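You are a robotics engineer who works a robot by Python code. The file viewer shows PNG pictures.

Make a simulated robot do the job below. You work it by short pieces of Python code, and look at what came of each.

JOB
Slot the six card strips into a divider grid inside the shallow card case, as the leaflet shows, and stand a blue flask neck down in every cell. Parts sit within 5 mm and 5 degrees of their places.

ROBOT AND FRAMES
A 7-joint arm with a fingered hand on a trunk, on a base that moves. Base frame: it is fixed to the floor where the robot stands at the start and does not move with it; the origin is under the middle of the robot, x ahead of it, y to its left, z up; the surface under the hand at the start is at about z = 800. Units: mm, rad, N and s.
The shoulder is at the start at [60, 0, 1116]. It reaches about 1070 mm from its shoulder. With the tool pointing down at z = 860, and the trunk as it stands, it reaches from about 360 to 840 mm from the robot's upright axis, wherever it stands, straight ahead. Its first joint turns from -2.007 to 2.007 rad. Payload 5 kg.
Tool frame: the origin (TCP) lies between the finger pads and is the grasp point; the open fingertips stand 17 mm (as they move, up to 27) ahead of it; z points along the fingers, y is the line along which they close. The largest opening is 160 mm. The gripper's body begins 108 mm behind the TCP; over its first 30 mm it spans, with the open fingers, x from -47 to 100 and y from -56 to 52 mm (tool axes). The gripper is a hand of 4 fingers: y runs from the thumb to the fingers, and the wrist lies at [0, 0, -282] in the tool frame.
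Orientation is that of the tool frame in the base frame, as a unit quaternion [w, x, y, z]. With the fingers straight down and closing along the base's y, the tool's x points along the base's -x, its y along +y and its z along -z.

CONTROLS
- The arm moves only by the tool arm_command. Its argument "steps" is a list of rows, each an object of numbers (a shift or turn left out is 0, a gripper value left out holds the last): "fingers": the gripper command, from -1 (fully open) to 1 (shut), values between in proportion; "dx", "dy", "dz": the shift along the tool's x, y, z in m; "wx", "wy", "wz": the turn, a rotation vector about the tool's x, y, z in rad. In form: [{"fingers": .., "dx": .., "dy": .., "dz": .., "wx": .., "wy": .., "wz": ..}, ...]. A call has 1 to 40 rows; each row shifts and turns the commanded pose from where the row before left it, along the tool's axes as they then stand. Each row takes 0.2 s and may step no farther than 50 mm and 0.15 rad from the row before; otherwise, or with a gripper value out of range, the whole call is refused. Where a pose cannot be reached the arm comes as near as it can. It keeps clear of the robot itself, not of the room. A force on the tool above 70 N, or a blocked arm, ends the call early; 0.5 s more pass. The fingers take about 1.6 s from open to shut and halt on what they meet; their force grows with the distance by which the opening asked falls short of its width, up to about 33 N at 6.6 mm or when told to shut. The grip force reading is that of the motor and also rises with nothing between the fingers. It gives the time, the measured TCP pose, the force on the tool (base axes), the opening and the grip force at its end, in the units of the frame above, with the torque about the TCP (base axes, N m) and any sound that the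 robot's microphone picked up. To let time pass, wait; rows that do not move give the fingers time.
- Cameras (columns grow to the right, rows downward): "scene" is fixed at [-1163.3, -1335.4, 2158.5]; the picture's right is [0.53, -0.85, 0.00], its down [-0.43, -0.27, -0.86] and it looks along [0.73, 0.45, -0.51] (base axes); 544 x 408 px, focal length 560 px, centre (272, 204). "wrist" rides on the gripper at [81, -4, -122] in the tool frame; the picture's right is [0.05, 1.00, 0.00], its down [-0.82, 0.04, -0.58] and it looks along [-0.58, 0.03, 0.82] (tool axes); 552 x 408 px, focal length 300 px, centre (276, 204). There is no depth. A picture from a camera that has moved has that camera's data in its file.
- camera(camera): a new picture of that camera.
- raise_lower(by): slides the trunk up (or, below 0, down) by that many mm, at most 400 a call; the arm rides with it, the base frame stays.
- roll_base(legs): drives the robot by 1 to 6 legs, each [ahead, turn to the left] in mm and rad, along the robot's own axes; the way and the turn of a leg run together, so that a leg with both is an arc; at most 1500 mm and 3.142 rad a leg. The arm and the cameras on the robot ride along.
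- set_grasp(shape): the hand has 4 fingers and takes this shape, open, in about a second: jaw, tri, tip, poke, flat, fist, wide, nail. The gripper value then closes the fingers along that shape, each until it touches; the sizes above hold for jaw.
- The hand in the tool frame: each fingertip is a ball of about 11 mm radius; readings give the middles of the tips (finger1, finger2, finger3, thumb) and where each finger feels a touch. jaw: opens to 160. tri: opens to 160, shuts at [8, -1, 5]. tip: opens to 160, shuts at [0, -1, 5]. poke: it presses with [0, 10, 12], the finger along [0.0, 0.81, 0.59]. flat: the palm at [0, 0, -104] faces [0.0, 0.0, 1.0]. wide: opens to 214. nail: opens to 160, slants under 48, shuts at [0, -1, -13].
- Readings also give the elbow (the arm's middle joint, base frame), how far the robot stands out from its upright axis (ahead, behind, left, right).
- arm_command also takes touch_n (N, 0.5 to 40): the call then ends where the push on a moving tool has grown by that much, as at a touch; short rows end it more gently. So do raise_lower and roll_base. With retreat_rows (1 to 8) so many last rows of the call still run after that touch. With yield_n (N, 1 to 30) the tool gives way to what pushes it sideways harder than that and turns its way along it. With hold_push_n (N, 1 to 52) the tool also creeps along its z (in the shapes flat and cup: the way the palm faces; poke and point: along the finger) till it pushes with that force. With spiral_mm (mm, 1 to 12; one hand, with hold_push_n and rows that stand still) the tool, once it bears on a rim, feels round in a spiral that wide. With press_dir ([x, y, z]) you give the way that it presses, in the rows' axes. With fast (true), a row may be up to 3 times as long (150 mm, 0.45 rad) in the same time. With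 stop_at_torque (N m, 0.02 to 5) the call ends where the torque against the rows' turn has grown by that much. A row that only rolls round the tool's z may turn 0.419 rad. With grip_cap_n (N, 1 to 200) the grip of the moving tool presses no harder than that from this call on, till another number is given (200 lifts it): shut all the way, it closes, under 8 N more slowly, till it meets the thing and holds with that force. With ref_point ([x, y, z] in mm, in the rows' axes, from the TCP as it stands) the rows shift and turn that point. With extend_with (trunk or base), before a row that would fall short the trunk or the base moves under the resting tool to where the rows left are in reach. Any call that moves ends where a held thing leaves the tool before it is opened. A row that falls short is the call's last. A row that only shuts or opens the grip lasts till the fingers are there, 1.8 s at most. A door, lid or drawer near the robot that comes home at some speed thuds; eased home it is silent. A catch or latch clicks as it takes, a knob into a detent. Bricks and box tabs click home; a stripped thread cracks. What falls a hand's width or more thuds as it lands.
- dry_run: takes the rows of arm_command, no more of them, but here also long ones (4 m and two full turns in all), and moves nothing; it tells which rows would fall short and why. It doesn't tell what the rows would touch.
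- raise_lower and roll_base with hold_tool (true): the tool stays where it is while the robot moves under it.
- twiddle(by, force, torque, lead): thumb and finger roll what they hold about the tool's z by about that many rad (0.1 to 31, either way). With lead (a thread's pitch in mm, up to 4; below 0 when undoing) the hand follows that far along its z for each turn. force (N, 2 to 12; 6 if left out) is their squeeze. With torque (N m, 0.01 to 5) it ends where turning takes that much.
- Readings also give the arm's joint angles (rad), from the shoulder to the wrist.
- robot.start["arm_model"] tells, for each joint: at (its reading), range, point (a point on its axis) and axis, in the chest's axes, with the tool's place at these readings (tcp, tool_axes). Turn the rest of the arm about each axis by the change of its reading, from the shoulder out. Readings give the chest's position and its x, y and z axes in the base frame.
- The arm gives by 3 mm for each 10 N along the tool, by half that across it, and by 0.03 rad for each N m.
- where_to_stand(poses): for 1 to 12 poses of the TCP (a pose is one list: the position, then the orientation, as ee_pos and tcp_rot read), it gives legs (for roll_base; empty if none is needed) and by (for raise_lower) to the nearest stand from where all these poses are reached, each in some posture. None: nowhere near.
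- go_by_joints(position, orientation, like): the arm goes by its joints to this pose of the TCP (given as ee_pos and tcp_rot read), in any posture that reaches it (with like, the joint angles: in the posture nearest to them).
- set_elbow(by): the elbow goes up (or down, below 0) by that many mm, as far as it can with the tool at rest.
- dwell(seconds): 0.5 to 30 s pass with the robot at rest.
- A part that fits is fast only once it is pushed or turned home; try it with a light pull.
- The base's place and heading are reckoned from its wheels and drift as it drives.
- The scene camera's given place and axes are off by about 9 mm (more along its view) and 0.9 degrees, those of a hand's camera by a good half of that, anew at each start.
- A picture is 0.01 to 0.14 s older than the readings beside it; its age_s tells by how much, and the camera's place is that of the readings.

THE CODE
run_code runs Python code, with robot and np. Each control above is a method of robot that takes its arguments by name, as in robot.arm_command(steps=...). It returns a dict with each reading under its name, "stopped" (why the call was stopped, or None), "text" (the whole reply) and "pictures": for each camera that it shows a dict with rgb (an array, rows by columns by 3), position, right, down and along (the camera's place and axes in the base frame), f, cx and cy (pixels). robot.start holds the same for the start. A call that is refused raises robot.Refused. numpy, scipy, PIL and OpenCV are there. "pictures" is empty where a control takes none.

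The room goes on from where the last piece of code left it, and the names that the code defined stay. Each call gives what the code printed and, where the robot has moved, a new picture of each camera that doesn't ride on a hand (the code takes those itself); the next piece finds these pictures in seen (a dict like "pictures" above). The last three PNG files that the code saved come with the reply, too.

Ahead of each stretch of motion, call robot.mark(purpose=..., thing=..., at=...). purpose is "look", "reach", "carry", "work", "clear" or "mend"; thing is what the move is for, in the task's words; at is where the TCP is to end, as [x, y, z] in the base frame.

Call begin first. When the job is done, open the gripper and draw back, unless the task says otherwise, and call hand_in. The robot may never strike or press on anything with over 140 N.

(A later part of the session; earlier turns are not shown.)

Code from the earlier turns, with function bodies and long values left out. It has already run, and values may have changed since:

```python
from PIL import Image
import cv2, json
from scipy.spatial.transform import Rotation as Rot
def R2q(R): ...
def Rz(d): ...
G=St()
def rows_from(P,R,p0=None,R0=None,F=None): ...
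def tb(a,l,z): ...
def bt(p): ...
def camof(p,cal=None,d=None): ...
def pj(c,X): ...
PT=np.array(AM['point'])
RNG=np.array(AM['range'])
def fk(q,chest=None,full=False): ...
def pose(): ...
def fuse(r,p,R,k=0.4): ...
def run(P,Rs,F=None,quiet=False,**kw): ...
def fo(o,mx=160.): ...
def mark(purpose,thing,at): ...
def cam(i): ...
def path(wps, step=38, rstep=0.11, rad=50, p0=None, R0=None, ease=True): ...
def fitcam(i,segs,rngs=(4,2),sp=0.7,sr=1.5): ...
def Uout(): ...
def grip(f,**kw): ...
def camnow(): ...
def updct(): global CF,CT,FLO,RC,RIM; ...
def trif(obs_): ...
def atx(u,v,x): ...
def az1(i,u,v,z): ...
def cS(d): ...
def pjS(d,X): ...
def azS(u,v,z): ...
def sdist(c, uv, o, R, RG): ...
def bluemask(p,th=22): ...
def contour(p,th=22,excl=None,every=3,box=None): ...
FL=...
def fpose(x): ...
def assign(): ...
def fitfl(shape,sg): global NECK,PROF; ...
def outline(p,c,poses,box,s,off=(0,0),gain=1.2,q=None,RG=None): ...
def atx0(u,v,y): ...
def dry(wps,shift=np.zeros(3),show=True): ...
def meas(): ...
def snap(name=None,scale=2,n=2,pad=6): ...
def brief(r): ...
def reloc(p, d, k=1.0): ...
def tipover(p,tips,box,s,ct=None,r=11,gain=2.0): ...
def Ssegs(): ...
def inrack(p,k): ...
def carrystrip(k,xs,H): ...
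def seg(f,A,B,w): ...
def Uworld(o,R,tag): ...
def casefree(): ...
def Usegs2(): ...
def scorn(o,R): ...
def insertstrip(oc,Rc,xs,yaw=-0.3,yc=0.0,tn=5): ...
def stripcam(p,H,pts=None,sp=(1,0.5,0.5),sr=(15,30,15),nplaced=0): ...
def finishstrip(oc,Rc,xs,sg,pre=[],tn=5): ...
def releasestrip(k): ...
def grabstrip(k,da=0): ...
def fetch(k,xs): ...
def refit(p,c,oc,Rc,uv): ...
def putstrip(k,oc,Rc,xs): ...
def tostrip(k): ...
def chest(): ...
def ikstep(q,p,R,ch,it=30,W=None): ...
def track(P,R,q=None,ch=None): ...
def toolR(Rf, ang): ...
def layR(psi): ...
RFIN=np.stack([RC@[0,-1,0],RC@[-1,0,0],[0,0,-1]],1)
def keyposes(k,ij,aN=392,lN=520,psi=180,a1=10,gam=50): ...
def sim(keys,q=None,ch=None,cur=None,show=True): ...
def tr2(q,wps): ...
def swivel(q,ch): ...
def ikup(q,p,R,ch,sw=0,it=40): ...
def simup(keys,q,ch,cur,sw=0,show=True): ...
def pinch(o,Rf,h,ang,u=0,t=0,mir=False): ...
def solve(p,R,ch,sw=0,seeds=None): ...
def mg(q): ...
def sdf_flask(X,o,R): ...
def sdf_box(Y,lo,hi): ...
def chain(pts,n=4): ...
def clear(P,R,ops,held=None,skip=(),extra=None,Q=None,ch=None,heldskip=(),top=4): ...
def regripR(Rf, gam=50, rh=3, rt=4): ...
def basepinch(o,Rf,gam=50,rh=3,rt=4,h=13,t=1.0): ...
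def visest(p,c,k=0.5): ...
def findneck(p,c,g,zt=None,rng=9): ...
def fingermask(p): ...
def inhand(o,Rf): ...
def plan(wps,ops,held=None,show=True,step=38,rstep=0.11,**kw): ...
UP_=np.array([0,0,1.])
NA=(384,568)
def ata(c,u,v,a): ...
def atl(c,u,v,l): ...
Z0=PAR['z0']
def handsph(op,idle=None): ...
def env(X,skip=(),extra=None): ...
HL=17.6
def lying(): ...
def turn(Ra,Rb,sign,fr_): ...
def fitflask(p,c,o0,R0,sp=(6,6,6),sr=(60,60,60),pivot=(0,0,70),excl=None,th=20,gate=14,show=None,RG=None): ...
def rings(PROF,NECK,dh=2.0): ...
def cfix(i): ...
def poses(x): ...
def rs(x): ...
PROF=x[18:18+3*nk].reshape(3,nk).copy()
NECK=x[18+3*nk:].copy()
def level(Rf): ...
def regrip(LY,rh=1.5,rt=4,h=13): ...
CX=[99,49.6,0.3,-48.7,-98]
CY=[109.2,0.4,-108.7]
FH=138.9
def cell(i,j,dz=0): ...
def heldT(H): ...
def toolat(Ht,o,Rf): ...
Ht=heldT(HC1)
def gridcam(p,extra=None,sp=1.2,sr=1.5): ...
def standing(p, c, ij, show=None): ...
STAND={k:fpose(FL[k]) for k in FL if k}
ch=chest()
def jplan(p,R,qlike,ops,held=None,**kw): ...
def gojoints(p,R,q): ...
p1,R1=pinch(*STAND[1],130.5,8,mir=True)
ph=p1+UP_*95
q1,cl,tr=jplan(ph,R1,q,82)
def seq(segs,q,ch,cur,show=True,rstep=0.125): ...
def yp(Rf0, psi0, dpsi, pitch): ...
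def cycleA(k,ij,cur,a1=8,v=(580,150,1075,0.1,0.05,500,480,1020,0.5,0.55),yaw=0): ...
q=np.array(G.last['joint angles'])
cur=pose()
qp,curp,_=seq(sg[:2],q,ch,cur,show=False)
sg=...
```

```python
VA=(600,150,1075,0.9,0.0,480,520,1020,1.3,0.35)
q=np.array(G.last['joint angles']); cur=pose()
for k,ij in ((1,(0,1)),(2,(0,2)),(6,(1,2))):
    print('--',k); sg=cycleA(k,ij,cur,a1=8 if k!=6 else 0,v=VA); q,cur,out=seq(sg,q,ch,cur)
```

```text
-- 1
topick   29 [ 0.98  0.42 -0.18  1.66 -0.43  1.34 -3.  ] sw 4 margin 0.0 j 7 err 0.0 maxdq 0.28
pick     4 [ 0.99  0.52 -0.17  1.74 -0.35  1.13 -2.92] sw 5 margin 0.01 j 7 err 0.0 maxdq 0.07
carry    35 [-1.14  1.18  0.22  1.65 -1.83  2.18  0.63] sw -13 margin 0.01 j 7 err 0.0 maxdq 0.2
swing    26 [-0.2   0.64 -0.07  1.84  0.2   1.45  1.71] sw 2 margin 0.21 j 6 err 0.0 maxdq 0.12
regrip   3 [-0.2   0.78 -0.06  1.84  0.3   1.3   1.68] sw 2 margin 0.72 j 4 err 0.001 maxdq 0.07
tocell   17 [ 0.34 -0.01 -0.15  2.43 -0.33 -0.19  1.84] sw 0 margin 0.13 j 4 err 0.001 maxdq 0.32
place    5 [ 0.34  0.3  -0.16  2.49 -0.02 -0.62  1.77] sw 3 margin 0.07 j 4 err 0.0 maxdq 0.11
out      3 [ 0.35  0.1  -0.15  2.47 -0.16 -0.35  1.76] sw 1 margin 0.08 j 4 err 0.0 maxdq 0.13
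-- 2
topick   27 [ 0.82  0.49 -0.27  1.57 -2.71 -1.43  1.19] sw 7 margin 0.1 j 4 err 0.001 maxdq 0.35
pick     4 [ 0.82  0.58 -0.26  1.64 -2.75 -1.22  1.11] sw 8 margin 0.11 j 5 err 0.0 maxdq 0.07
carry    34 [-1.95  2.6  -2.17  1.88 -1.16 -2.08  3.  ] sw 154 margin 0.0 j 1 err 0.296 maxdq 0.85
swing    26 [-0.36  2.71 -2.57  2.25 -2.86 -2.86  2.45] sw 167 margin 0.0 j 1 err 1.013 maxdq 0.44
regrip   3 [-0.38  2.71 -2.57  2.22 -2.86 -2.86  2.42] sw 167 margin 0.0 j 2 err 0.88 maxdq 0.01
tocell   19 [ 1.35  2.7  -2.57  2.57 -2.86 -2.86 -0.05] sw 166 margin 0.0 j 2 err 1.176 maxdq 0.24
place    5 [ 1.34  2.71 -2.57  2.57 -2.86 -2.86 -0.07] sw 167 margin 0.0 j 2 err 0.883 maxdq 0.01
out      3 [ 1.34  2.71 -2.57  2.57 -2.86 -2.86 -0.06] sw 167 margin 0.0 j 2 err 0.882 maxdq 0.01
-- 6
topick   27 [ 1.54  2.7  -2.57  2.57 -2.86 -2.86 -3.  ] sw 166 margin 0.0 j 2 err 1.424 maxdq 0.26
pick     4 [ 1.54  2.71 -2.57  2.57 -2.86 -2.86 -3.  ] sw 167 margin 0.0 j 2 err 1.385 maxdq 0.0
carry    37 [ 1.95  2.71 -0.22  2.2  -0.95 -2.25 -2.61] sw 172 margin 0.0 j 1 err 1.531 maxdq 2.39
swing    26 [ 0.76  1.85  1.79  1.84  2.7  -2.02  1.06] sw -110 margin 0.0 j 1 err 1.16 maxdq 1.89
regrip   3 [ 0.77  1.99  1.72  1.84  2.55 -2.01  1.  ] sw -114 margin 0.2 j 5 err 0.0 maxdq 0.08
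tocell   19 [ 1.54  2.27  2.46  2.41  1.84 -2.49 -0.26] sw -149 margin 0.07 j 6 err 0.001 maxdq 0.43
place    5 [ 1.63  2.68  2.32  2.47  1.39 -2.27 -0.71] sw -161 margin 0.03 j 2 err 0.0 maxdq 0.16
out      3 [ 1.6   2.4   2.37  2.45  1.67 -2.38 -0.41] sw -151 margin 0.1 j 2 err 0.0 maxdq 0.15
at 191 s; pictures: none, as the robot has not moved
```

```python
def chfor(sa,sl,hd,z=1115):
    R=Rz(-20+hd); return tb(sa,sl,z)-R@PT[1],R
print('tool z at placing',bt(toolat(Ht,cell(0,0),RFIN)[1][:,2]))
def wr(q): return None if q is None else tuple(q[4:].round(1).tolist())
for S_ in ((110,-330,10,1200),(30,-280,10,1200)):
    c_=chfor(*S_); print(S_)
    for ij in ((1,0),(1,1),(2,2),(4,0),(4,2)):
        p4,R4=toolat(Ht,cell(*ij),RFIN)
        print(ij,[(sw,wr(solve(p4,R4,c_,sw))) for sw in (-50,-25,0,25,50)]); print('  hov',[(sw,wr(solve(p4+UP_*115,R4,c_,sw))) for sw in (-50,-25,0,25,50)])
    RB=layR(-90); oB=tb(405,-533,Z0+18)-RB[:,2]*130.5
    for nm,(pp,RR) in dict(lay=pinch(oB,RB,130.5,8),regrip=regrip((oB,RB)),p9=pinch(*STAND[9],130.5,8),p8=pinch(*STAND[8],130.5,0),p3=pinch(*STAND[3],130.5,8),p11=pinch(*STAND[11],130.5,8),p13=pinch(*STAND[13],130.5,0),p14=pinch(*STAND[14],130.5,15)).items():
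        print(nm,[(sw,wr(solve(pp,RR,c_,sw))) for sw in (-50,-25,0,25,50)])
```

```text
tool z at placing [ 0.75 -0.17 -0.64]
(110, -330, 10, 1200)
(1, 0) [(-50, (-2.5, 1.8, -3.1)), (-25, (-2.0, 1.4, -2.9)), (0, (-1.5, 1.1, -2.9)), (25, (-0.9, 0.8, -3.0)), (50, (-0.2, 0.7, 2.8))]
  hov [(-50, (-2.4, 1.9, 3.0)), (-25, (-1.9, 1.5, -3.1)), (0, (-1.4, 1.2, -3.1)), (25, (-0.9, 0.9, 3.0)), (50, (-0.2, 0.8, 2.6))]
(1, 1) [(-50, (-2.5, 1.8, -3.0)), (-25, (-2.1, 1.4, -2.7)), (0, (-1.7, 1.0, -2.6)), (25, (-1.2, 0.6, -2.7)), (50, (-0.1, 0.3, 2.9))]
  hov [(-50, (-2.4, 1.9, 3.1)), (-25, (-2.0, 1.4, -3.0)), (0, (-1.5, 1.0, -2.9)), (25, (-1.0, 0.7, -3.0)), (50, (-0.0, 0.5, 2.6))]
(2, 2) [(-50, (-2.6, 1.9, -2.9)), (-25, (-2.3, 1.4, -2.5)), (0, (-2.0, 0.9, -2.3)), (25, (-1.7, 0.5, -2.1)), (50, (-0.4, 0.1, -3.0))]
  hov [(-50, (-2.5, 1.9, -3.1)), (-25, (-2.1, 1.4, -2.8)), (0, (-1.7, 0.9, -2.6)), (25, (-1.2, 0.5, -2.7)), (50, (0.1, 0.3, 2.5))]
(4, 0) [(-50, (-2.4, 2.0, -3.0)), (-25, (-1.9, 1.6, -2.8)), (0, (-1.5, 1.2, -2.7)), (25, (-0.9, 0.9, -2.9)), (50, (-0.2, 0.7, 3.0))]
  hov [(-50, (-2.4, 2.1, 3.1)), (-25, (-1.9, 1.7, -3.0)), (0, (-1.4, 1.3, -2.9)), (25, (-0.9, 1.0, -3.1)), (50, (-0.2, 0.9, 2.8))]
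(4, 2) [(-50, (-2.6, 2.0, -2.7)), (-25, (-2.2, 1.5, -2.4)), (0, (-1.8, 1.0, -2.2)), (25, (-1.5, 0.5, -2.1)), (50, (-0.2, 0.2, -3.0))]
  hov [(-50, (-2.4, 2.1, -3.0)), (-25, (-2.0, 1.6, -2.7)), (0, (-1.6, 1.1, -2.6)), (25, (-1.1, 0.6, -2.7)), (50, (-0.1, 0.4, 2.8))]
lay [(-50, (-0.8, 2.0, -1.5)), (-25, (-0.4, 2.0, -1.8)), (0, (-0.2, 2.2, -2.1)), (25, (-0.1, 2.5, -2.6)), (50, None)]
regrip [(-50, (-2.4, 1.8, 1.2)), (-25, (-2.0, 1.3, 1.5)), (0, (-1.7, 0.8, 1.6)), (25, (-1.2, 0.3, 1.6)), (50, (0.9, 0.2, -0.4))]
p9 [(-50, (-1.4, 1.2, 1.9)), (-25, (-1.0, 0.9, 1.7)), (0, (-0.2, 0.7, 1.2)), (25, (0.4, 0.8, 0.5)), (50, (0.7, 1.2, 0.0))]
p8 [(-50, (-1.4, 1.3, 1.9)), (-25, (-0.9, 1.0, 1.7)), (0, (-0.2, 0.9, 1.3)), (25, (0.3, 1.0, 0.9)), (50, (0.7, 1.3, 0.5))]
p3 [(-50, (-1.6, 1.1, -0.8)), (-25, (-1.1, 0.6, -1.0)), (0, (-0.1, 0.4, -1.7)), (25, (0.8, 0.7, -2.6)), (50, (1.0, 1.1, -2.9))]
p11 [(-50, (-1.6, 1.3, 0.2)), (-25, (-1.1, 0.9, 0.1)), (0, (-0.4, 0.6, -0.3)), (25, (0.4, 0.7, -1.0)), (50, (0.8, 1.0, -1.5))]
p13 [(-50, (-1.4, 1.5, 2.2)), (-25, (-0.9, 1.4, 2.1)), (0, (-0.4, 1.3, 1.9)), (25, (0.1, 1.4, 1.7)), (50, (0.5, 1.5, 1.4))]
p14 [(-50, (-1.3, 1.1, -1.6)), (-25, (-0.8, 0.9, -1.7)), (0, (-0.1, 0.8, -2.1)), (25, (0.5, 0.9, -2.5)), (50, (0.9, 1.2, -2.7))]
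(30, -280, 10, 1200)
(1, 0) [(-50, (-2.5, 1.7, 3.1)), (-25, (-2.0, 1.3, -2.9)), (0, (-1.6, 1.0, -2.9)), (25, (-1.0, 0.7, -3.0)), (50, (-0.1, 0.5, 2.8))]
  hov [(-50, (-2.4, 1.8, 3.0)), (-25, (-1.9, 1.4, 3.1)), (0, (-1.4, 1.0, -3.1)), (25, (-0.9, 0.7, 3.0)), (50, (-0.1, 0.6, 2.5))]
(1, 1) [(-50, (-2.6, 1.7, -3.1)), (-25, (-2.2, 1.3, -2.8)), (0, (-1.8, 0.9, -2.6)), (25, (-1.3, 0.5, -2.6)), (50, (-0.0, 0.2, 2.7))]
  hov [(-50, (-2.4, 1.7, 3.0)), (-25, (-2.0, 1.3, -3.0)), (0, (-1.6, 0.9, -2.9)), (25, (-1.0, 0.5, -3.1)), (50, (0.1, 0.4, 2.4))]
(2, 2) [(-50, (-2.7, 1.7, -2.9)), (-25, (-2.4, 1.3, -2.6)), (0, (-2.1, 0.9, -2.3)), (25, (-2.0, 0.4, -1.9)), (50, (3.0, 0.1, -0.3))]
  hov [(-50, (-2.5, 1.7, -3.1)), (-25, (-2.1, 1.3, -2.8)), (0, (-1.8, 0.8, -2.6)), (25, (-1.4, 0.4, -2.6)), (50, (0.8, 0.2, 1.7))]
(4, 0) [(-50, (-2.5, 1.9, -3.0)), (-25, (-2.0, 1.5, -2.7)), (0, (-1.6, 1.1, -2.7)), (25, (-1.0, 0.7, -2.8)), (50, (-0.2, 0.5, 2.9))]
  hov [(-50, (-2.4, 2.0, 3.1)), (-25, (-1.9, 1.6, -3.0)), (0, (-1.5, 1.1, -2.9)), (25, (-0.9, 0.8, -3.1)), (50, (-0.2, 0.7, 2.7))]
(4, 2) [(-50, (-2.7, 1.9, -2.8)), (-25, (-2.3, 1.4, -2.4)), (0, (-2.1, 1.0, -2.1)), (25, (-1.9, 0.5, -1.8)), (50, (-2.7, 0.1, -0.7))]
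  hov [(-50, (-2.5, 1.9, -3.0)), (-25, (-2.1, 1.4, -2.7)), (0, (-1.8, 0.9, -2.5)), (25, (-1.4, 0.4, -2.5)), (50, (0.3, 0.2, 2.3))]
lay [(-50, (-0.9, 2.3, -1.7)), (-25, (-0.6, 2.4, -1.9)), (0, (-0.4, 2.6, -2.2)), (25, None), (50, None)]
regrip [(-50, (-2.4, 1.8, 0.9)), (-25, (-2.1, 1.3, 1.2)), (0, (-1.7, 0.8, 1.4)), (25, (-1.3, 0.4, 1.3)), (50, (0.7, 0.2, -0.4))]
p9 [(-50, (-1.4, 1.3, 1.7)), (-25, (-0.9, 1.0, 1.6)), (0, (-0.3, 0.8, 1.1)), (25, (0.3, 0.9, 0.5)), (50, (0.6, 1.2, 0.1))]
p8 [(-50, (-1.4, 1.4, 1.6)), (-25, (-0.8, 1.2, 1.5)), (0, (-0.3, 1.1, 1.2)), (25, (0.2, 1.2, 0.9)), (50, (0.6, 1.4, 0.6))]
p3 [(-50, (-1.5, 1.1, -1.1)), (-25, (-1.0, 0.7, -1.3)), (0, (-0.1, 0.6, -1.9)), (25, (0.6, 0.7, -2.6)), (50, (1.0, 1.1, -3.0))]
p11 [(-50, (-1.6, 1.3, 0.0)), (-25, (-1.1, 1.0, -0.1)), (0, (-0.4, 0.8, -0.5)), (25, (0.3, 0.8, -1.0)), (50, (0.7, 1.1, -1.4))]
p13 [(-50, None), (-25, None), (0, None), (25, None), (50, None)]
p14 [(-50, (-1.3, 1.3, -2.0)), (-25, (-0.7, 1.2, -2.1)), (0, (-0.2, 1.2, -2.2)), (25, (0.2, 1.2, -2.4)), (50, (0.7, 1.4, -2.6))]
at 191 s; pictures: none, as the robot has not moved
```

```python
def tocell(p3,R3,p4,R4,w=(0.75,0.3,15)):
    # first toward the cell with the hand turning upright, then the rest of the pitch
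    Rf3=R3@Ht[1]; Rl=level(Rf3); psi=np.degrees(np.arctan2(*bt(Rl[:,2])[[1,0]]))%360; rel=Rl.T@R3
    Rm=Rz(180-psi+w[2])@Rot.from_rotvec(Rl[:,0]*np.radians(90*w[1])).as_matrix()@Rl@rel
    pm=p3+(p4-p3)*w[0]; pm[2]=p4[2]+125
    return [(p3+UP_*60,R3,50),(pm,Rm,70),(p4+UP_*133,R4,20),(p4+UP_*115,R4)]
q=np.array(G.last['joint angles']); cur=pose(); sg=cycleA(1,(0,1),cur,v=VA); q3_,cur3,_=seq(sg[:5],q,ch,cur,show=False)
for ij in ((0,1),(0,2),(1,2)):
    p4,R4=toolat(Ht,cell(*ij),RFIN)
    for w in ((0.75,0.3,0),(0.9,0.4,0),(0.9,0.5,20),(1.0,0.6,10),(0.8,0.7,25)):
        print(ij,w,end=' '); qq,cc,out=seq([('tocell',tocell(*cur3,p4,R4,w)+[(p4,R4)])],q3_,ch,cur3); print('      min q6',np.abs(out[0][2][:,5]).min().round(2))
```

```text
(0, 1) (0.75, 0.3, 0) tocell   25 [-0.32  0.44 -0.87  2.49 -0.3  -0.72  2.27] sw 19 margin 0.07 j 4 err 0.001 maxdq 0.43
      min q6 0.12
(0, 1) (0.9, 0.4, 0) tocell   25 [-0.43  0.51 -0.99  2.49 -0.35 -0.77  2.41] sw 24 margin 0.07 j 4 err 0.001 maxdq 0.76
      min q6 0.1
(0, 1) (0.9, 0.5, 20) tocell   25 [-1.92 -0.31 -2.38  2.5   0.3  -0.53  1.25] sw -12 margin 0.0 j 2 err 0.051 maxdq 0.95
      min q6 0.11
(0, 1) (1.0, 0.6, 10) tocell   24 [-1.95 -0.31 -2.42  2.5   0.29 -0.54  1.27] sw -12 margin 0.0 j 1 err 0.045 maxdq 1.02
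      min q6 0.14
(0, 1) (0.8, 0.7, 25) tocell   24 [-1.88 -0.31 -2.33  2.5   0.35 -0.53  1.2 ] sw -13 margin 0.0 j 2 err 0.059 maxdq 0.85
      min q6 0.08
(0, 2) (0.75, 0.3, 0) tocell   26 [ 0.51  0.38 -0.29  2.36  2.28  0.65 -1.38] sw 6 margin 0.21 j 4 err 0.001 maxdq 0.75
      min q6 0.31
(0, 2) (0.9, 0.4, 0) tocell   27 [ 0.58  0.38 -0.22  2.36  2.31  0.63 -1.41] sw 4 margin 0.21 j 4 err 0.001 maxdq 0.72
      min q6 0.32
(0, 2) (0.9, 0.5, 20) tocell   27 [ 0.57  0.38 -0.23  2.36  2.3   0.64 -1.4 ] sw 5 margin 0.21 j 4 err 0.001 maxdq 0.59
      min q6 0.33
(0, 2) (1.0, 0.6, 10) tocell   27 [ 0.59  0.37 -0.2   2.36  2.31  0.63 -1.42] sw 4 margin 0.21 j 4 err 0.001 maxdq 0.63
      min q6 0.34
(0, 2) (0.8, 0.7, 25) tocell   24 [ 0.4   0.4  -0.41  2.36  2.24  0.69 -1.32] sw 9 margin 0.21 j 4 err 0.001 maxdq 0.43
      min q6 0.35
(1, 2) (0.75, 0.3, 0) tocell   26 [ 0.18  0.4  -0.72  2.47  2.1   0.85 -1.3 ] sw 15 margin 0.09 j 4 err 0.0 maxdq 0.75
      min q6 0.31
(1, 2) (0.9, 0.4, 0) tocell   27 [ 0.35  0.35 -0.54  2.47  2.15  0.79 -1.36] sw 10 margin 0.09 j 4 err 0.0 maxdq 0.67
      min q6 0.34
(1, 2) (0.9, 0.5, 20) tocell   27 [ 0.42  0.34 -0.47  2.47  2.17  0.77 -1.39] sw 9 margin 0.09 j 4 err 0.001 maxdq 0.54
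      min q6 0.37
(1, 2) (1.0, 0.6, 10) tocell   26 [ 0.47  0.33 -0.41  2.47  2.19  0.75 -1.41] sw 8 margin 0.09 j 4 err 0.001 maxdq 0.55
      min q6 0.38
(1, 2) (0.8, 0.7, 25) tocell   24 [ 0.25  0.38 -0.64  2.47  2.12  0.82 -1.33] sw 13 margin 0.09 j 4 err 0.001 maxdq 0.43
      min q6 0.37
at 191 s; pictures: none, as the robot has not moved
```

```python
import inspect
print(VA,NA)
print(brief(G.last))
```

```text
(600, 150, 1075, 0.9, 0.0, 480, 520, 1020, 1.3, 0.35) (384, 568)
t 190.6 tb [ 651.95  172.86 1018.5 ] err [-0.57 -1.92 -0.3 ] [ 0.67  2.66 -1.6 ] F [-0.61  0.2   0.2 ] M [0.02, -0.0, 0.02] open 80.9 grip 0.0 stop 
    {'joint angles': [-1.107, 1.578, -1.852, 2.496, 1.662, 1.482, 0.005]}
None
at 191 s; pictures: none, as the robot has not moved
```

```python
p=snap('w.png')
s=robot.camera(camera='scene')['pictures']['scene']
Image.fromarray(s['rgb']).resize((1088,816),Image.LANCZOS).save('s.png')
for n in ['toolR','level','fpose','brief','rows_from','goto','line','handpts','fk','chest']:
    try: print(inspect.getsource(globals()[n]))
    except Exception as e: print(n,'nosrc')
print(FL,HL,CX,CY,FH,RFIN,G.idle)
```

```text
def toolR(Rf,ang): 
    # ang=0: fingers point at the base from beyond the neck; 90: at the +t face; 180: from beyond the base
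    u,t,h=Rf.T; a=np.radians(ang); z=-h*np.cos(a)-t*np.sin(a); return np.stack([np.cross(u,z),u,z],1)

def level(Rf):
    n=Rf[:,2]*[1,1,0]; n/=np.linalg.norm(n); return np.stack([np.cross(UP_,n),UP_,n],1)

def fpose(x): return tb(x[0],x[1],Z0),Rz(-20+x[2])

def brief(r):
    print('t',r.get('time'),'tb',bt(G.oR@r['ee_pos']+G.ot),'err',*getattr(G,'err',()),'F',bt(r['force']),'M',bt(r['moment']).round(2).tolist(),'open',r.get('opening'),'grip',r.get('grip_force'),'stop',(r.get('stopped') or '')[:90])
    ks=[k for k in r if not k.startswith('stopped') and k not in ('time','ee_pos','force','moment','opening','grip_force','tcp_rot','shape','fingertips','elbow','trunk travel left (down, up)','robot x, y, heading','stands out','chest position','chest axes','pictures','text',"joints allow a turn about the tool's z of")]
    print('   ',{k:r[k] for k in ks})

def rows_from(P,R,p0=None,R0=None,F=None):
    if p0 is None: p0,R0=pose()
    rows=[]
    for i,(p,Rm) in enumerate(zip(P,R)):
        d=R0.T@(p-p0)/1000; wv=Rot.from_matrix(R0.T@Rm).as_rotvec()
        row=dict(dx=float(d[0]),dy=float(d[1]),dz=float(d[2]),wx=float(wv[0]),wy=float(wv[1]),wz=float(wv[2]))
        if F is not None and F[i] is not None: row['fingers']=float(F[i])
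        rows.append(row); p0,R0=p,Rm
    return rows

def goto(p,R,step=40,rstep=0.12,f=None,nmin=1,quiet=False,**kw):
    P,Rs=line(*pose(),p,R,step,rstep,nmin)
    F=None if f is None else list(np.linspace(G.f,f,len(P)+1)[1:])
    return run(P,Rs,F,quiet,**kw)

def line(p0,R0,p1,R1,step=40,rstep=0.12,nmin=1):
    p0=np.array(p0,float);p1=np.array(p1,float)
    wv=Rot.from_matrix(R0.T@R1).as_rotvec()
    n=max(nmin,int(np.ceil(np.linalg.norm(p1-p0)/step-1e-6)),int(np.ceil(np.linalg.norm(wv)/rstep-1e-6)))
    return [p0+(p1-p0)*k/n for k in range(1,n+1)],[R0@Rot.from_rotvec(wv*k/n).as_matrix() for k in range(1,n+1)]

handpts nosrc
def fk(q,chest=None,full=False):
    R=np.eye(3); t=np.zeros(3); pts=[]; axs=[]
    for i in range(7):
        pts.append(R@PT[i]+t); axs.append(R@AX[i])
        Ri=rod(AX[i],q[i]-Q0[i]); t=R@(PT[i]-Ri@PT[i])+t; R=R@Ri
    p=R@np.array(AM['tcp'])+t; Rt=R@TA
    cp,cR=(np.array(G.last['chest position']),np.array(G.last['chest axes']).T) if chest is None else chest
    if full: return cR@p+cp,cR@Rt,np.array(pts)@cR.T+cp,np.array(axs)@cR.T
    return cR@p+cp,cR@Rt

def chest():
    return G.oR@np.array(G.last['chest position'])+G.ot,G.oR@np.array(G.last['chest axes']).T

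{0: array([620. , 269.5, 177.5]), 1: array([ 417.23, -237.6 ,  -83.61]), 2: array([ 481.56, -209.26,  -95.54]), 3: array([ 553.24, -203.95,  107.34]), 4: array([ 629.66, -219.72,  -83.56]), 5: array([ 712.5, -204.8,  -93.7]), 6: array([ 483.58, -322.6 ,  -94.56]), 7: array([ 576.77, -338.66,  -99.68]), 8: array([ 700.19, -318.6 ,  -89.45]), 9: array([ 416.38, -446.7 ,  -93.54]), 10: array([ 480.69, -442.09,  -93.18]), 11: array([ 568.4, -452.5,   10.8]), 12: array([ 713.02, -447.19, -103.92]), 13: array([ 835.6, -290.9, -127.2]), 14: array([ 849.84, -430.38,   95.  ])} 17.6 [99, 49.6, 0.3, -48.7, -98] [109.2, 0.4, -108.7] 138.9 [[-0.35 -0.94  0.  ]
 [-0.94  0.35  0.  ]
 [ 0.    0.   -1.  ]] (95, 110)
at 191 s; pictures: w.png, s.png
```

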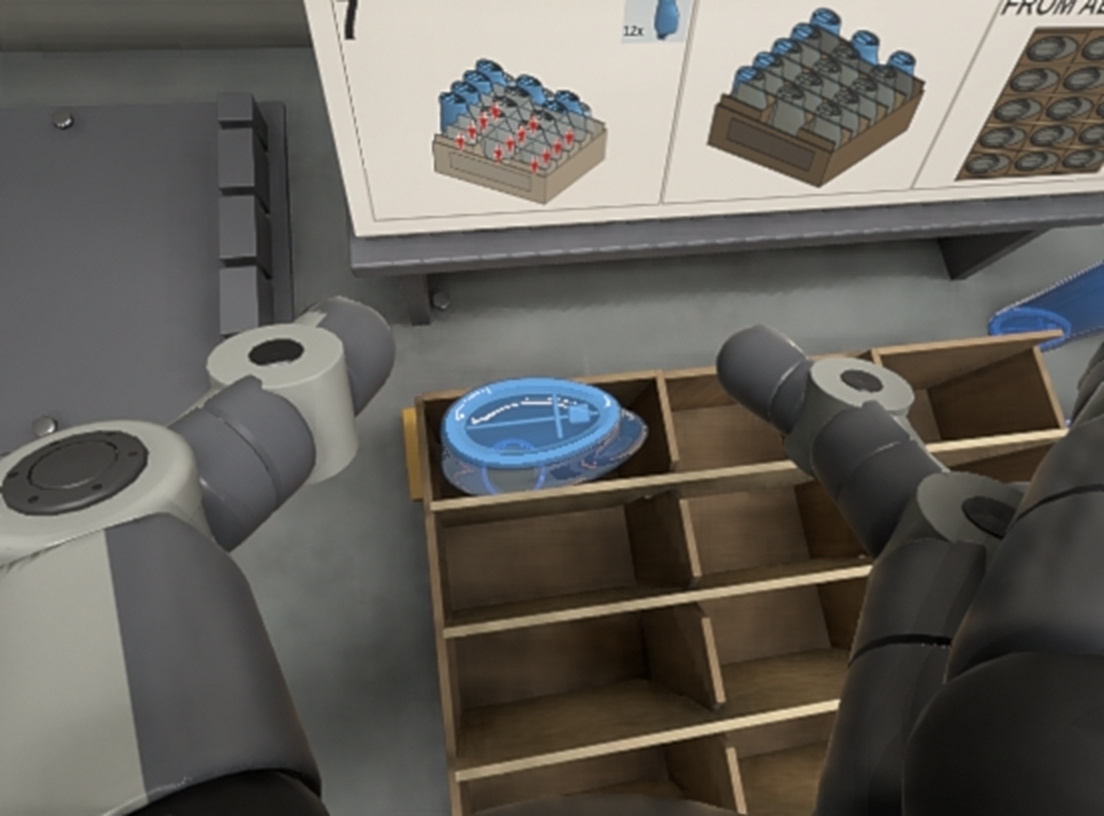

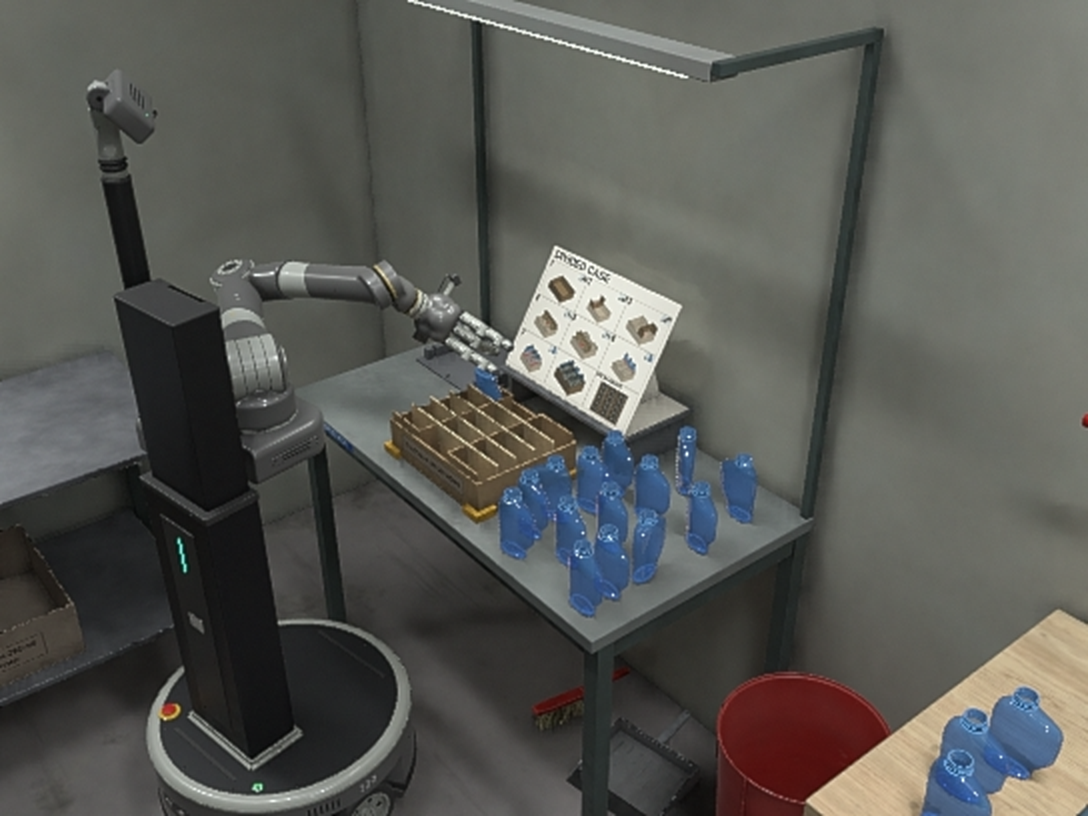

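```python
q=np.array(G.last['joint angles']); ch=chest(); cur=pose()
segs=cycleA(1,(0,1),cur,8,VA)
q1,cur1,out1=seq(segs,q,ch,cur)
print('--- next')
segs2=cycleA(2,(0,2),cur1,8,VA)
q2,cur2,out2=seq(segs2,q1,ch,cur1)
print(Ht)
```

```text
topick   29 [ 0.98  0.42 -0.18  1.66 -0.43  1.34 -3.  ] sw 4 margin 0.0 j 7 err 0.0 maxdq 0.28
pick     4 [ 0.99  0.52 -0.17  1.74 -0.35  1.13 -2.92] sw 5 margin 0.01 j 7 err 0.0 maxdq 0.07
carry    35 [-1.14  1.18  0.22  1.65 -1.83  2.18  0.63] sw -13 margin 0.01 j 7 err 0.0 maxdq 0.2
swing    26 [-0.2   0.64 -0.07  1.84  0.2   1.45  1.71] sw 2 margin 0.21 j 6 err 0.0 maxdq 0.12
regrip   3 [-0.2   0.78 -0.06  1.84  0.3   1.3   1.68] sw 2 margin 0.72 j 4 err 0.001 maxdq 0.07
tocell   17 [ 0.34 -0.01 -0.15  2.43 -0.33 -0.19  1.84] sw 0 margin 0.13 j 4 err 0.001 maxdq 0.32
place    5 [ 0.34  0.3  -0.16  2.49 -0.02 -0.62  1.77] sw 3 margin 0.07 j 4 err 0.0 maxdq 0.11
out      3 [ 0.35  0.1  -0.15  2.47 -0.16 -0.35  1.76] sw 1 margin 0.08 j 4 err 0.0 maxdq 0.13
--- next
topick   27 [ 0.82  0.49 -0.27  1.57 -2.71 -1.43  1.19] sw 7 margin 0.1 j 4 err 0.001 maxdq 0.35
pick     4 [ 0.82  0.58 -0.26  1.64 -2.75 -1.22  1.11] sw 8 margin 0.11 j 5 err 0.0 maxdq 0.07
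carry    34 [-1.95  2.6  -2.17  1.88 -1.16 -2.08  3.  ] sw 154 margin 0.0 j 1 err 0.296 maxdq 0.85
swing    26 [-0.36  2.71 -2.57  2.25 -2.86 -2.86  2.45] sw 167 margin 0.0 j 1 err 1.013 maxdq 0.44
regrip   3 [-0.38  2.71 -2.57  2.22 -2.86 -2.86  2.42] sw 167 margin 0.0 j 2 err 0.88 maxdq 0.01
tocell   19 [ 1.35  2.7  -2.57  2.57 -2.86 -2.86 -0.05] sw 166 margin 0.0 j 2 err 1.176 maxdq 0.24
place    5 [ 1.34  2.71 -2.57  2.57 -2.86 -2.86 -0.07] sw 167 margin 0.0 j 2 err 0.883 maxdq 0.01
out      3 [ 1.34  2.71 -2.57  2.57 -2.86 -2.86 -0.06] sw 167 margin 0.0 j 2 err 0.882 maxdq 0.01
(array([ 9.91,  2.97, -0.89]), array([[ 0.05, -0.64, -0.76],
       [ 0.98,  0.16, -0.07],
       [ 0.17, -0.75,  0.64]]))
at 191 s; pictures: none, as the robot has not moved
```

```python
def topick2(cur,p1,R1,q,ch,pitch=50,f=0.12,up=55,sign=1,fm=0.55):
    ax=fk(q,ch,True)[3][5]
    best=None
    for s in (1,-1):
        Ra=Rot.from_rotvec(ax*s*np.radians(pitch)).as_matrix()@cur[1]
        if best is None or Ra[2,2]<best[2,2]: best=Ra
    pa=cur[0]+(p1-cur[0])*[f,f,0]+UP_*up
    pm=cur[0]+(p1-cur[0])*0.6; pm[2]=pa[2]+15
    return [(pa,best,60),(pm,turn(best,R1,sign,fm),60),(p1+UP_*80,R1)]
o,Rf=STAND[2]; p1,R1=pinch(o,Rf,130.5,8,mir=True)
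for pitch in (30,40,50):
  for f in (0,0.12):
    wps=topick2(cur1,p1,R1,q1,ch,pitch,f)
    print(pitch,f,end=' '); qq,cc,oo=seq([('topick',wps),('pick',[(p1,R1)])],q1,ch,cur1)
    P,R,Q,E=oo[0]; print(clear(P,R,70,Q=Q,ch=ch,skip=(1,),extra={'c01':(cell(0,1),RFIN)}))
print(Q)
```

```text
30 0 topick   32 [ 1.08  0.48  0.08  1.57 -0.55  1.43 -2.65] sw -2 margin 0.13 j 4 err 0.001 maxdq 0.28
pick     4 [ 1.08  0.57  0.08  1.64 -0.5   1.23 -2.55] sw -3 margin 0.37 j 7 err 0.001 maxdq 0.07
[(53.3, 'th', 'c01', 0), (57.6, 'f2', 'c01', 0), (58.8, 'th', 'c00', 0), (65.8, 'f2', 2, 31)]
30 0.12 topick   32 [ 1.32  0.51  0.42  1.57 -0.72  1.47 -2.54] sw -12 margin 0.13 j 4 err 0.001 maxdq 0.51
pick     4 [ 1.31  0.6   0.4   1.64 -0.71  1.27 -2.41] sw -13 margin 0.49 j 7 err 0.001 maxdq 0.07
[(52.5, 'th', 'c01', 0), (58.6, 'f2', 'c01', 0), (60.7, 'th', 'c00', 0), (65.8, 'f2', 2, 31)]
40 0 topick   35 [ 1.14  0.48  0.17  1.57 -0.59  1.44 -2.62] sw -5 margin 0.13 j 4 err 0.001 maxdq 0.24
pick     4 [ 1.14  0.57  0.16  1.64 -0.55  1.23 -2.51] sw -5 margin 0.4 j 7 err 0.001 maxdq 0.07
[(51.5, 'th', 'c01', 0), (55.9, 'f2', 'c01', 0), (57.2, 'th', 'c00', 0), (65.1, 'f3', 'c01', 0)]
40 0.12 topick   35 [ 1.49  0.56  0.66  1.57 -0.87  1.51 -2.46] sw -20 margin 0.13 j 4 err 0.001 maxdq 0.36
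pick     4 [ 1.48  0.66  0.64  1.64 -0.88  1.33 -2.32] sw -22 margin 0.46 j 1 err 0.001 maxdq 0.06
[(51.0, 'th', 'c01', 0), (56.6, 'f2', 'c01', 0), (58.6, 'th', 'c00', 0), (65.8, 'f2', 2, 34)]
50 0 topick   37 [ 1.18  0.48  0.22  1.57 -0.62  1.44 -2.6 ] sw -6 margin 0.13 j 4 err 0.001 maxdq 0.24
pick     4 [ 1.18  0.58  0.22  1.64 -0.58  1.24 -2.49] sw -7 margin 0.42 j 7 err 0.001 maxdq 0.07
[(50.6, 'th', 'c01', 0), (55.0, 'f2', 'c01', 0), (56.4, 'th', 'c00', 0), (64.6, 'f3', 'c01', 0)]
50 0.12 topick   37 [ 1.46  0.55  0.62  1.57 -0.84  1.5  -2.47] sw -19 margin 0.13 j 4 err 0.001 maxdq 0.25
pick     4 [ 1.45  0.64  0.6   1.64 -0.85  1.31 -2.34] sw -20 margin 0.49 j 1 err 0.001 maxdq 0.06
[(50.1, 'th', 'c01', 0), (55.6, 'f2', 'c01', 0), (57.5, 'th', 'c00', 0), (65.8, 'f2', 2, 36)]
[[ 0.35  0.08 -0.14  2.44 -0.19 -0.23  1.77]
 [ 0.58  0.06  0.11  2.36 -0.28  0.    1.79]
 [ 0.77  0.06  0.3   2.28 -0.24  0.22  1.7 ]
 [ 0.77  0.08  0.3   2.18 -0.26  0.43  1.67]
 [ 0.77  0.11  0.3   2.09 -0.3   0.64  1.65]
 [ 0.76  0.15  0.29  1.98 -0.34  0.83  1.64]
 [ 0.77  0.2   0.28  1.87 -0.38  1.04  1.57]
 [ 0.81  0.23  0.29  1.82 -0.38  1.14  1.39]
 [ 0.85  0.22  0.3   1.82 -0.36  1.15  1.22]
 [ 0.88  0.22  0.31  1.82 -0.34  1.15  1.06]
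 [ 0.92  0.22  0.32  1.81 -0.33  1.16  0.9 ]
 [ 0.96  0.23  0.33  1.81 -0.31  1.18  0.74]
 [ 0.99  0.23  0.34  1.8  -0.31  1.2   0.58]
 [ 1.02  0.24  0.35  1.79 -0.31  1.22  0.42]
 [ 1.06  0.25  0.36  1.77 -0.31  1.25  0.26]
 [ 1.09  0.26  0.37  1.76 -0.32  1.28  0.11]
 [ 1.11  0.28  0.38  1.74 -0.33  1.31 -0.04]
 [ 1.14  0.29  0.39  1.72 -0.34  1.34 -0.18]
 [ 1.17  0.31  0.41  1.7  -0.36  1.38 -0.33]
 [ 1.19  0.32  0.42  1.68 -0.39  1.41 -0.47]
 [ 1.21  0.34  0.43  1.66 -0.41  1.44 -0.61]
 [ 1.23  0.35  0.44  1.63 -0.44  1.48 -0.74]
 [ 1.25  0.37  0.46  1.62 -0.47  1.5  -0.88]
 [ 1.27  0.39  0.47  1.6  -0.5   1.52 -1.01]
 [ 1.28  0.41  0.48  1.59 -0.53  1.54 -1.13]
 [ 1.3   0.43  0.49  1.58 -0.57  1.55 -1.26]
 [ 1.31  0.44  0.51  1.57 -0.6   1.56 -1.38]
 [ 1.33  0.46  0.52  1.56 -0.63  1.57 -1.5 ]
 [ 1.34  0.47  0.53  1.55 -0.66  1.57 -1.62]
 [ 1.36  0.49  0.54  1.55 -0.69  1.57 -1.74]
 [ 1.37  0.5   0.55  1.55 -0.72  1.57 -1.85]
 [ 1.39  0.51  0.57  1.55 -0.74  1.57 -1.97]
 [ 1.4   0.52  0.58  1.55 -0.77  1.56 -2.08]
 [ 1.42  0.53  0.59  1.55 -0.79  1.54 -2.19]
 [ 1.43  0.54  0.6   1.56 -0.81  1.53 -2.3 ]
 [ 1.45  0.54  0.61  1.56 -0.84  1.51 -2.41]
 [ 1.46  0.55  0.62  1.57 -0.84  1.5  -2.47]]
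at 191 s; pictures: none, as the robot has not moved
```

```python
k=1; segs=dict(cycleA(k,(0,1),pose(),8,VA))
P,R,ok,cl=plan(segs['topick'],[82,54],rstep=0.125)
print(np.array([bt(p) for p in P[::3]]))
Q,E=track(P,R); print(Q[::3])
```

```text
29 rows; every row is in reach | q [ 0.98  0.42 -0.18  1.66 -0.43  1.34 -3.  ] margin 0.0 [(57.6, 'th', 'c00', 1), (62.2, 'th', 1, 26), (62.9, 'f2', 1, 28), (67.3, 'th', 2, 23)]
[[ 648.11  166.64 1019.7 ]
 [ 623.01  122.46 1025.84]
 [ 597.91   78.29 1031.97]
 [ 572.81   34.11 1038.11]
 [ 547.71  -10.07 1044.01]
 [ 522.62  -54.25 1043.72]
 [ 497.52  -98.42 1037.23]
 [ 472.42 -142.6  1030.51]
 [ 447.32 -186.78 1023.79]
 [ 422.22 -230.96 1017.07]]
[[-1.08  1.54 -1.85  2.51  1.67  1.52 -0.13]
 [-0.85  1.25 -1.81  2.54  1.54  1.77 -0.93]
 [-0.58  0.94 -1.73  2.44  1.24  1.85 -1.54]
 [-0.31  0.71 -1.58  2.27  0.94  1.84 -1.9 ]
 [-0.04  0.61 -1.38  2.07  0.65  1.85 -2.15]
 [ 0.18  0.59 -1.2   1.88  0.41  1.89 -2.41]
 [ 0.32  0.61 -1.07  1.73  0.22  1.89 -2.67]
 [ 0.4   0.63 -1.    1.64  0.08  1.82 -2.91]
 [ 0.57  0.54 -0.74  1.61 -0.11  1.61 -2.99]
 [ 0.91  0.43 -0.28  1.65 -0.38  1.37 -3.  ]]
at 191 s; pictures: scene
```

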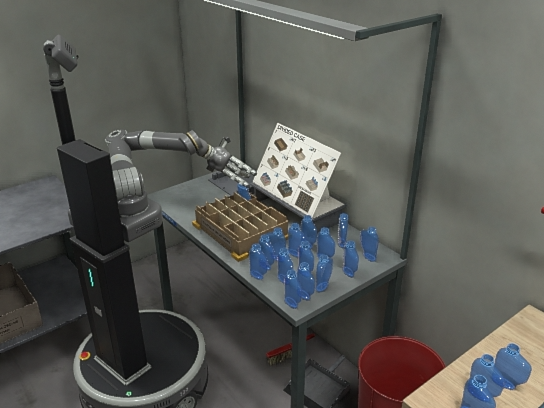

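```python
mark('reach','blue flask',P[-1])
F=list(np.linspace(G.f,fo(54),len(P)+1)[1:])
r=run(P,R,F)
p=snap('w.png')
c=camof(p); o,Rf=STAND[1]
nk,sc=findneck(p,c,o); print(bt(nk),sc,bt(o))
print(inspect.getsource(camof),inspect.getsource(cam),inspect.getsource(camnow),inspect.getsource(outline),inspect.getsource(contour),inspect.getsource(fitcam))
```

```text
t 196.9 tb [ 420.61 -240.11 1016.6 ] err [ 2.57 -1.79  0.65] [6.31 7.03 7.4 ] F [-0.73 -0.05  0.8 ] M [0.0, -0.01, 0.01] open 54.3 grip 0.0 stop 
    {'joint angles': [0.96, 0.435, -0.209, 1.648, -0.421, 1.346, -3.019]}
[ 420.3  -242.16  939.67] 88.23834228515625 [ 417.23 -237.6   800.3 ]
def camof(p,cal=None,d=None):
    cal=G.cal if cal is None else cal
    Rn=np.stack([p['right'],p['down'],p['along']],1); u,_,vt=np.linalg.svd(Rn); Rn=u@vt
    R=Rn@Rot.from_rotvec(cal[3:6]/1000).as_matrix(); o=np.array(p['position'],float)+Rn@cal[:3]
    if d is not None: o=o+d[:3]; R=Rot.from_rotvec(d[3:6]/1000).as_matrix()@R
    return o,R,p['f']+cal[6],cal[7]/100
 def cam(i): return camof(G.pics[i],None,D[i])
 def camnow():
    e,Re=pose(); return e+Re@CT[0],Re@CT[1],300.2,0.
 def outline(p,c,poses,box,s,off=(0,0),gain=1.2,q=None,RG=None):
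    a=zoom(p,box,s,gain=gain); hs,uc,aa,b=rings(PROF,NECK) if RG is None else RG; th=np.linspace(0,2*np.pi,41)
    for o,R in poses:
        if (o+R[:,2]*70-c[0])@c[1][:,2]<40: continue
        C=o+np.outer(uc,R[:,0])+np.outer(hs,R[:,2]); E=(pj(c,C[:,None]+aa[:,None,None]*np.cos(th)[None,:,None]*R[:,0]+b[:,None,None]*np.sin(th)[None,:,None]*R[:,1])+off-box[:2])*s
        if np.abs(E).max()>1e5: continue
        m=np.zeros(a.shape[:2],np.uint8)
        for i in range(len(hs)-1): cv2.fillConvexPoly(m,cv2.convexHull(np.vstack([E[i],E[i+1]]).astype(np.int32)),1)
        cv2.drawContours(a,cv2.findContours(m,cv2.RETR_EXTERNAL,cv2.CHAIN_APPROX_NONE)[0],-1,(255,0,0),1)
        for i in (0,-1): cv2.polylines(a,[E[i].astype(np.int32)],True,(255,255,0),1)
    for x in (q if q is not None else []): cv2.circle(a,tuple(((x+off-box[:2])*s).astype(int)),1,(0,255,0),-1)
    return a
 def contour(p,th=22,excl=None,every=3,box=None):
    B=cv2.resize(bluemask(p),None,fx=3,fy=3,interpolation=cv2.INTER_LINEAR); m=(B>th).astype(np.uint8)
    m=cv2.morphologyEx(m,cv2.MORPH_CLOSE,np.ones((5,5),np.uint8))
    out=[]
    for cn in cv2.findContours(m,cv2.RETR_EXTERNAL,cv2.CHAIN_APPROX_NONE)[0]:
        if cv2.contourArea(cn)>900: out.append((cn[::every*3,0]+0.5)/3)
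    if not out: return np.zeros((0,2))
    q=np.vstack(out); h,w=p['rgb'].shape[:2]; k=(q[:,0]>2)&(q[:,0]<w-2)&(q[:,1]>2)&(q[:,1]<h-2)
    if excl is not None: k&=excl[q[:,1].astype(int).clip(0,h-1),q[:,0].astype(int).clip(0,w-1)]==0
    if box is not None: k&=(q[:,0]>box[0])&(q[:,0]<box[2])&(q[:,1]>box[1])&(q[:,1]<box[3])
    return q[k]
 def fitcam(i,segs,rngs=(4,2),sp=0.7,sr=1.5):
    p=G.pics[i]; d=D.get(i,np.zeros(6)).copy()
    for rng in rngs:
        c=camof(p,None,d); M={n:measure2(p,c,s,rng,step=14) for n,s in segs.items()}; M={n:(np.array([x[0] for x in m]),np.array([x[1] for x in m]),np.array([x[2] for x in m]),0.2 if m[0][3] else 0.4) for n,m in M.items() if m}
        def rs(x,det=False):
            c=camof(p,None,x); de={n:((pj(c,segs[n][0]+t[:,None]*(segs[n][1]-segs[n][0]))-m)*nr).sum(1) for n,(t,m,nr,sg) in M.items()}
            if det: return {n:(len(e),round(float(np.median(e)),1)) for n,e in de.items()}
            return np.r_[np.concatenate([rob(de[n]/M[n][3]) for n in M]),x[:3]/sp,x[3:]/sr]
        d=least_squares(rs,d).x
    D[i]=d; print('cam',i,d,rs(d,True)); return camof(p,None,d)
at 197 s; pictures: scene, w.png
```

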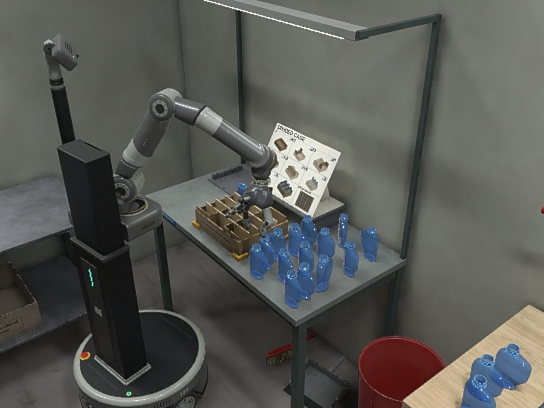

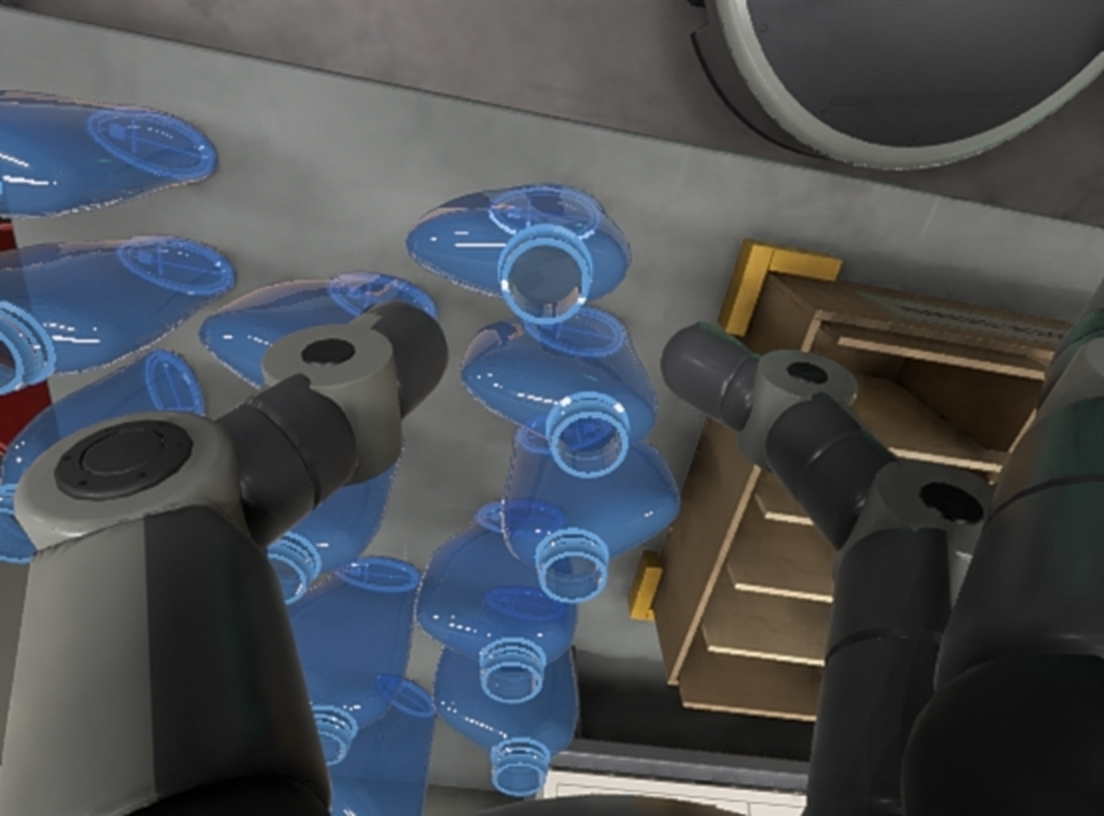

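```python
def standfit(p,k,show='o.png',c=None):
    c=camof(p) if c is None else c; o,Rf=STAND[k]
    nk,sc=findneck(p,c,o); o1=np.array([nk[0],nk[1],Z0]); print('neck',bt(nk),'moved',bt(o1-o),'score',round(sc))
    # mask out the other flasks and the hand
    ex=fingermask(p).copy(); hs,uc,aa,b=rings(PROF,NECK); th=np.linspace(0,2*np.pi,21)
    for j,(oo,RR) in STAND.items():
        if j==k or (oo+RR[:,2]*70-c[0])@c[1][:,2]<60: continue
        C=oo+np.outer(uc,RR[:,0])+np.outer(hs,RR[:,2]); E=pj(c,C[:,None]+(aa[:,None,None]+5)*np.cos(th)[None,:,None]*RR[:,0]+(b[:,None,None]+5)*np.sin(th)[None,:,None]*RR[:,1])
        if np.abs(E).max()>1e4: continue
        for i in range(len(hs)-1): cv2.fillConvexPoly(ex,cv2.convexHull(np.vstack([E[i],E[i+1]]).astype(np.int32)),1)
    try: o2,R2=fitflask(p,c,o1,Rf,sp=(0.7,0.7,0.3),sr=(6,6,150),pivot=(0,0,139),excl=ex,th=15,gate=10,show=show)
    except Exception as e: print('no fit',e); R2=Rf
    yaw=np.degrees(np.arctan2(*bt(R2[:,0])[[1,0]])); print('yaw',round(yaw,1),'was',FL[k][2])
    return o1,Rz(-20+yaw)
o1,Rf1=standfit(p,1)
for j in (2,3,4,5,7,10):
    nk,sc=findneck(p,camof(p),STAND[j][0]); print(j,bt(nk-STAND[j][0])[:2],round(sc))
print(bt(pose()[0]),bt(meas()[0]))
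```

```text
neck [ 420.3  -242.16  939.67] moved [ 3.08 -4.56  0.  ] score 88
flask shift u,t,h [-0.4 -0.3  0. ] turn [-0.   0.1 -1.6] n 69 / 86 rms 0.63 mean 0.02
yaw -85.2 was -83.60693412934846
2 [ 2.74 -3.62] 93
3 [ 2.59 -2.25] 87
4 [ 2.34 -4.47] 78
5 [ 1.25 -3.45] 51
7 [ 2.14 -4.9 ] 36
10 [ 3.5  -4.75] 41
[ 419.06 -239.04 1016.21] [ 420.61 -240.11 1016.6 ]
at 197 s; pictures: o.png
```

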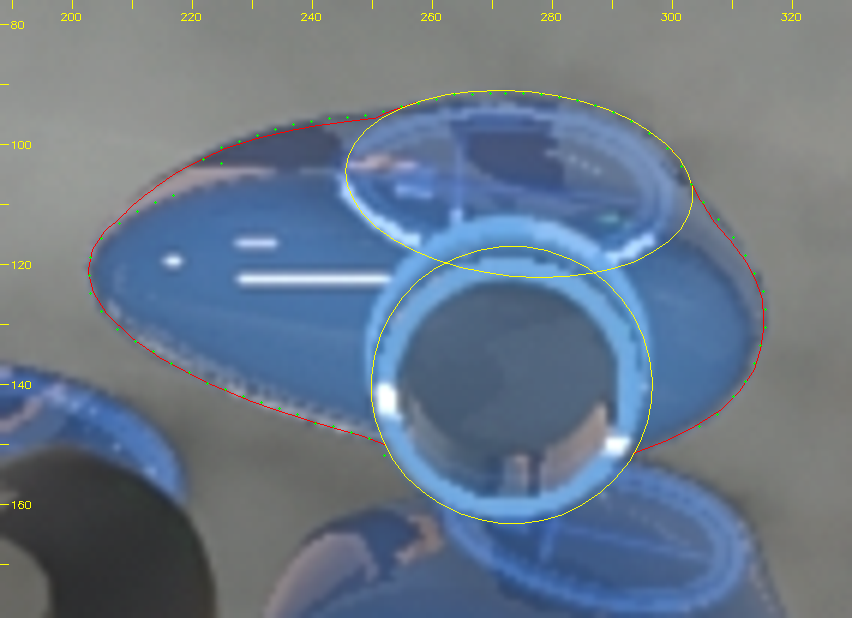

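```python
for j in STAND: STAND[j]=(STAND[j][0]+tb(2.0,-3.0,0),STAND[j][1])
o1,Rf1=standfit(p,1,show=None,c=camnow()); STAND[1]=(o1,Rf1); FL[1][2]=-85.2
p1,R1=pinch(o1,Rf1,130.5,8,mir=True)
P,R,ok,cl=plan([(p1,R1)],54,step=28)
if ok and cl[0][0]>2:
    mark('reach','blue flask',p1)
    r=run(P,R)
    r=grip(fo(43),grip_cap_n=14); r=grip(1.0,grip_cap_n=14); brief(r); print(r['fingertips'])
    p=snap('w.png')
```

```text
neck [ 418.91 -240.72  939.67] moved [-0.31 -0.11  0.  ] score 88
flask shift u,t,h [-0.2 -0.3 -0. ] turn [ 0.1  0.  -1.9] n 70 / 73 rms 0.63 mean -0.04
yaw -85.5 was -83.60693412934846
4 rows; every row is in reach | q [ 0.97  0.53 -0.2   1.72 -0.33  1.13 -2.91] margin 0.01 [(7.2, 'f2', 1, 3), (7.2, 'th', 1, 3), (22.9, 'f3', 'case', 3), (39.6, 'f3', 2, 3)]
t 198.2 tb [ 419.15 -242.25  935.  ] err [-0.55 -0.79 -0.95] [-4.29 -3.16  2.  ] F [0.72 0.37 0.3 ] M [-0.01, 0.01, 0.0] open 54.0 grip 0.1 stop 
    {'joint angles': [0.976, 0.534, -0.199, 1.721, -0.33, 1.131, -2.911]}
t 200.8 tb [ 419.15 -242.25  935.2 ] err [-0.55 -0.79 -0.95] [-4.29 -3.16  2.  ] F [ 0.9  -0.42  0.3 ] M [0.01, 0.03, 0.03] open 27.4 grip 13.2 stop 
    {'mean force': [-0.11, 0.05, 0.1], 'touch': [None, [-1.1, 15.8, 6.6], None, [-1.8, -17.2, 6.4]], 'joint angles': [0.976, 0.532, -0.199, 1.721, -0.33, 1.129, -2.911]}
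[[30.7, 108.0, -1.7], [0.7, 22.7, 6.0], [-30.6, 110.5, -3.0], [-0.4, -26.3, 4.8]]
at 201 s; pictures: scene, w.png
```

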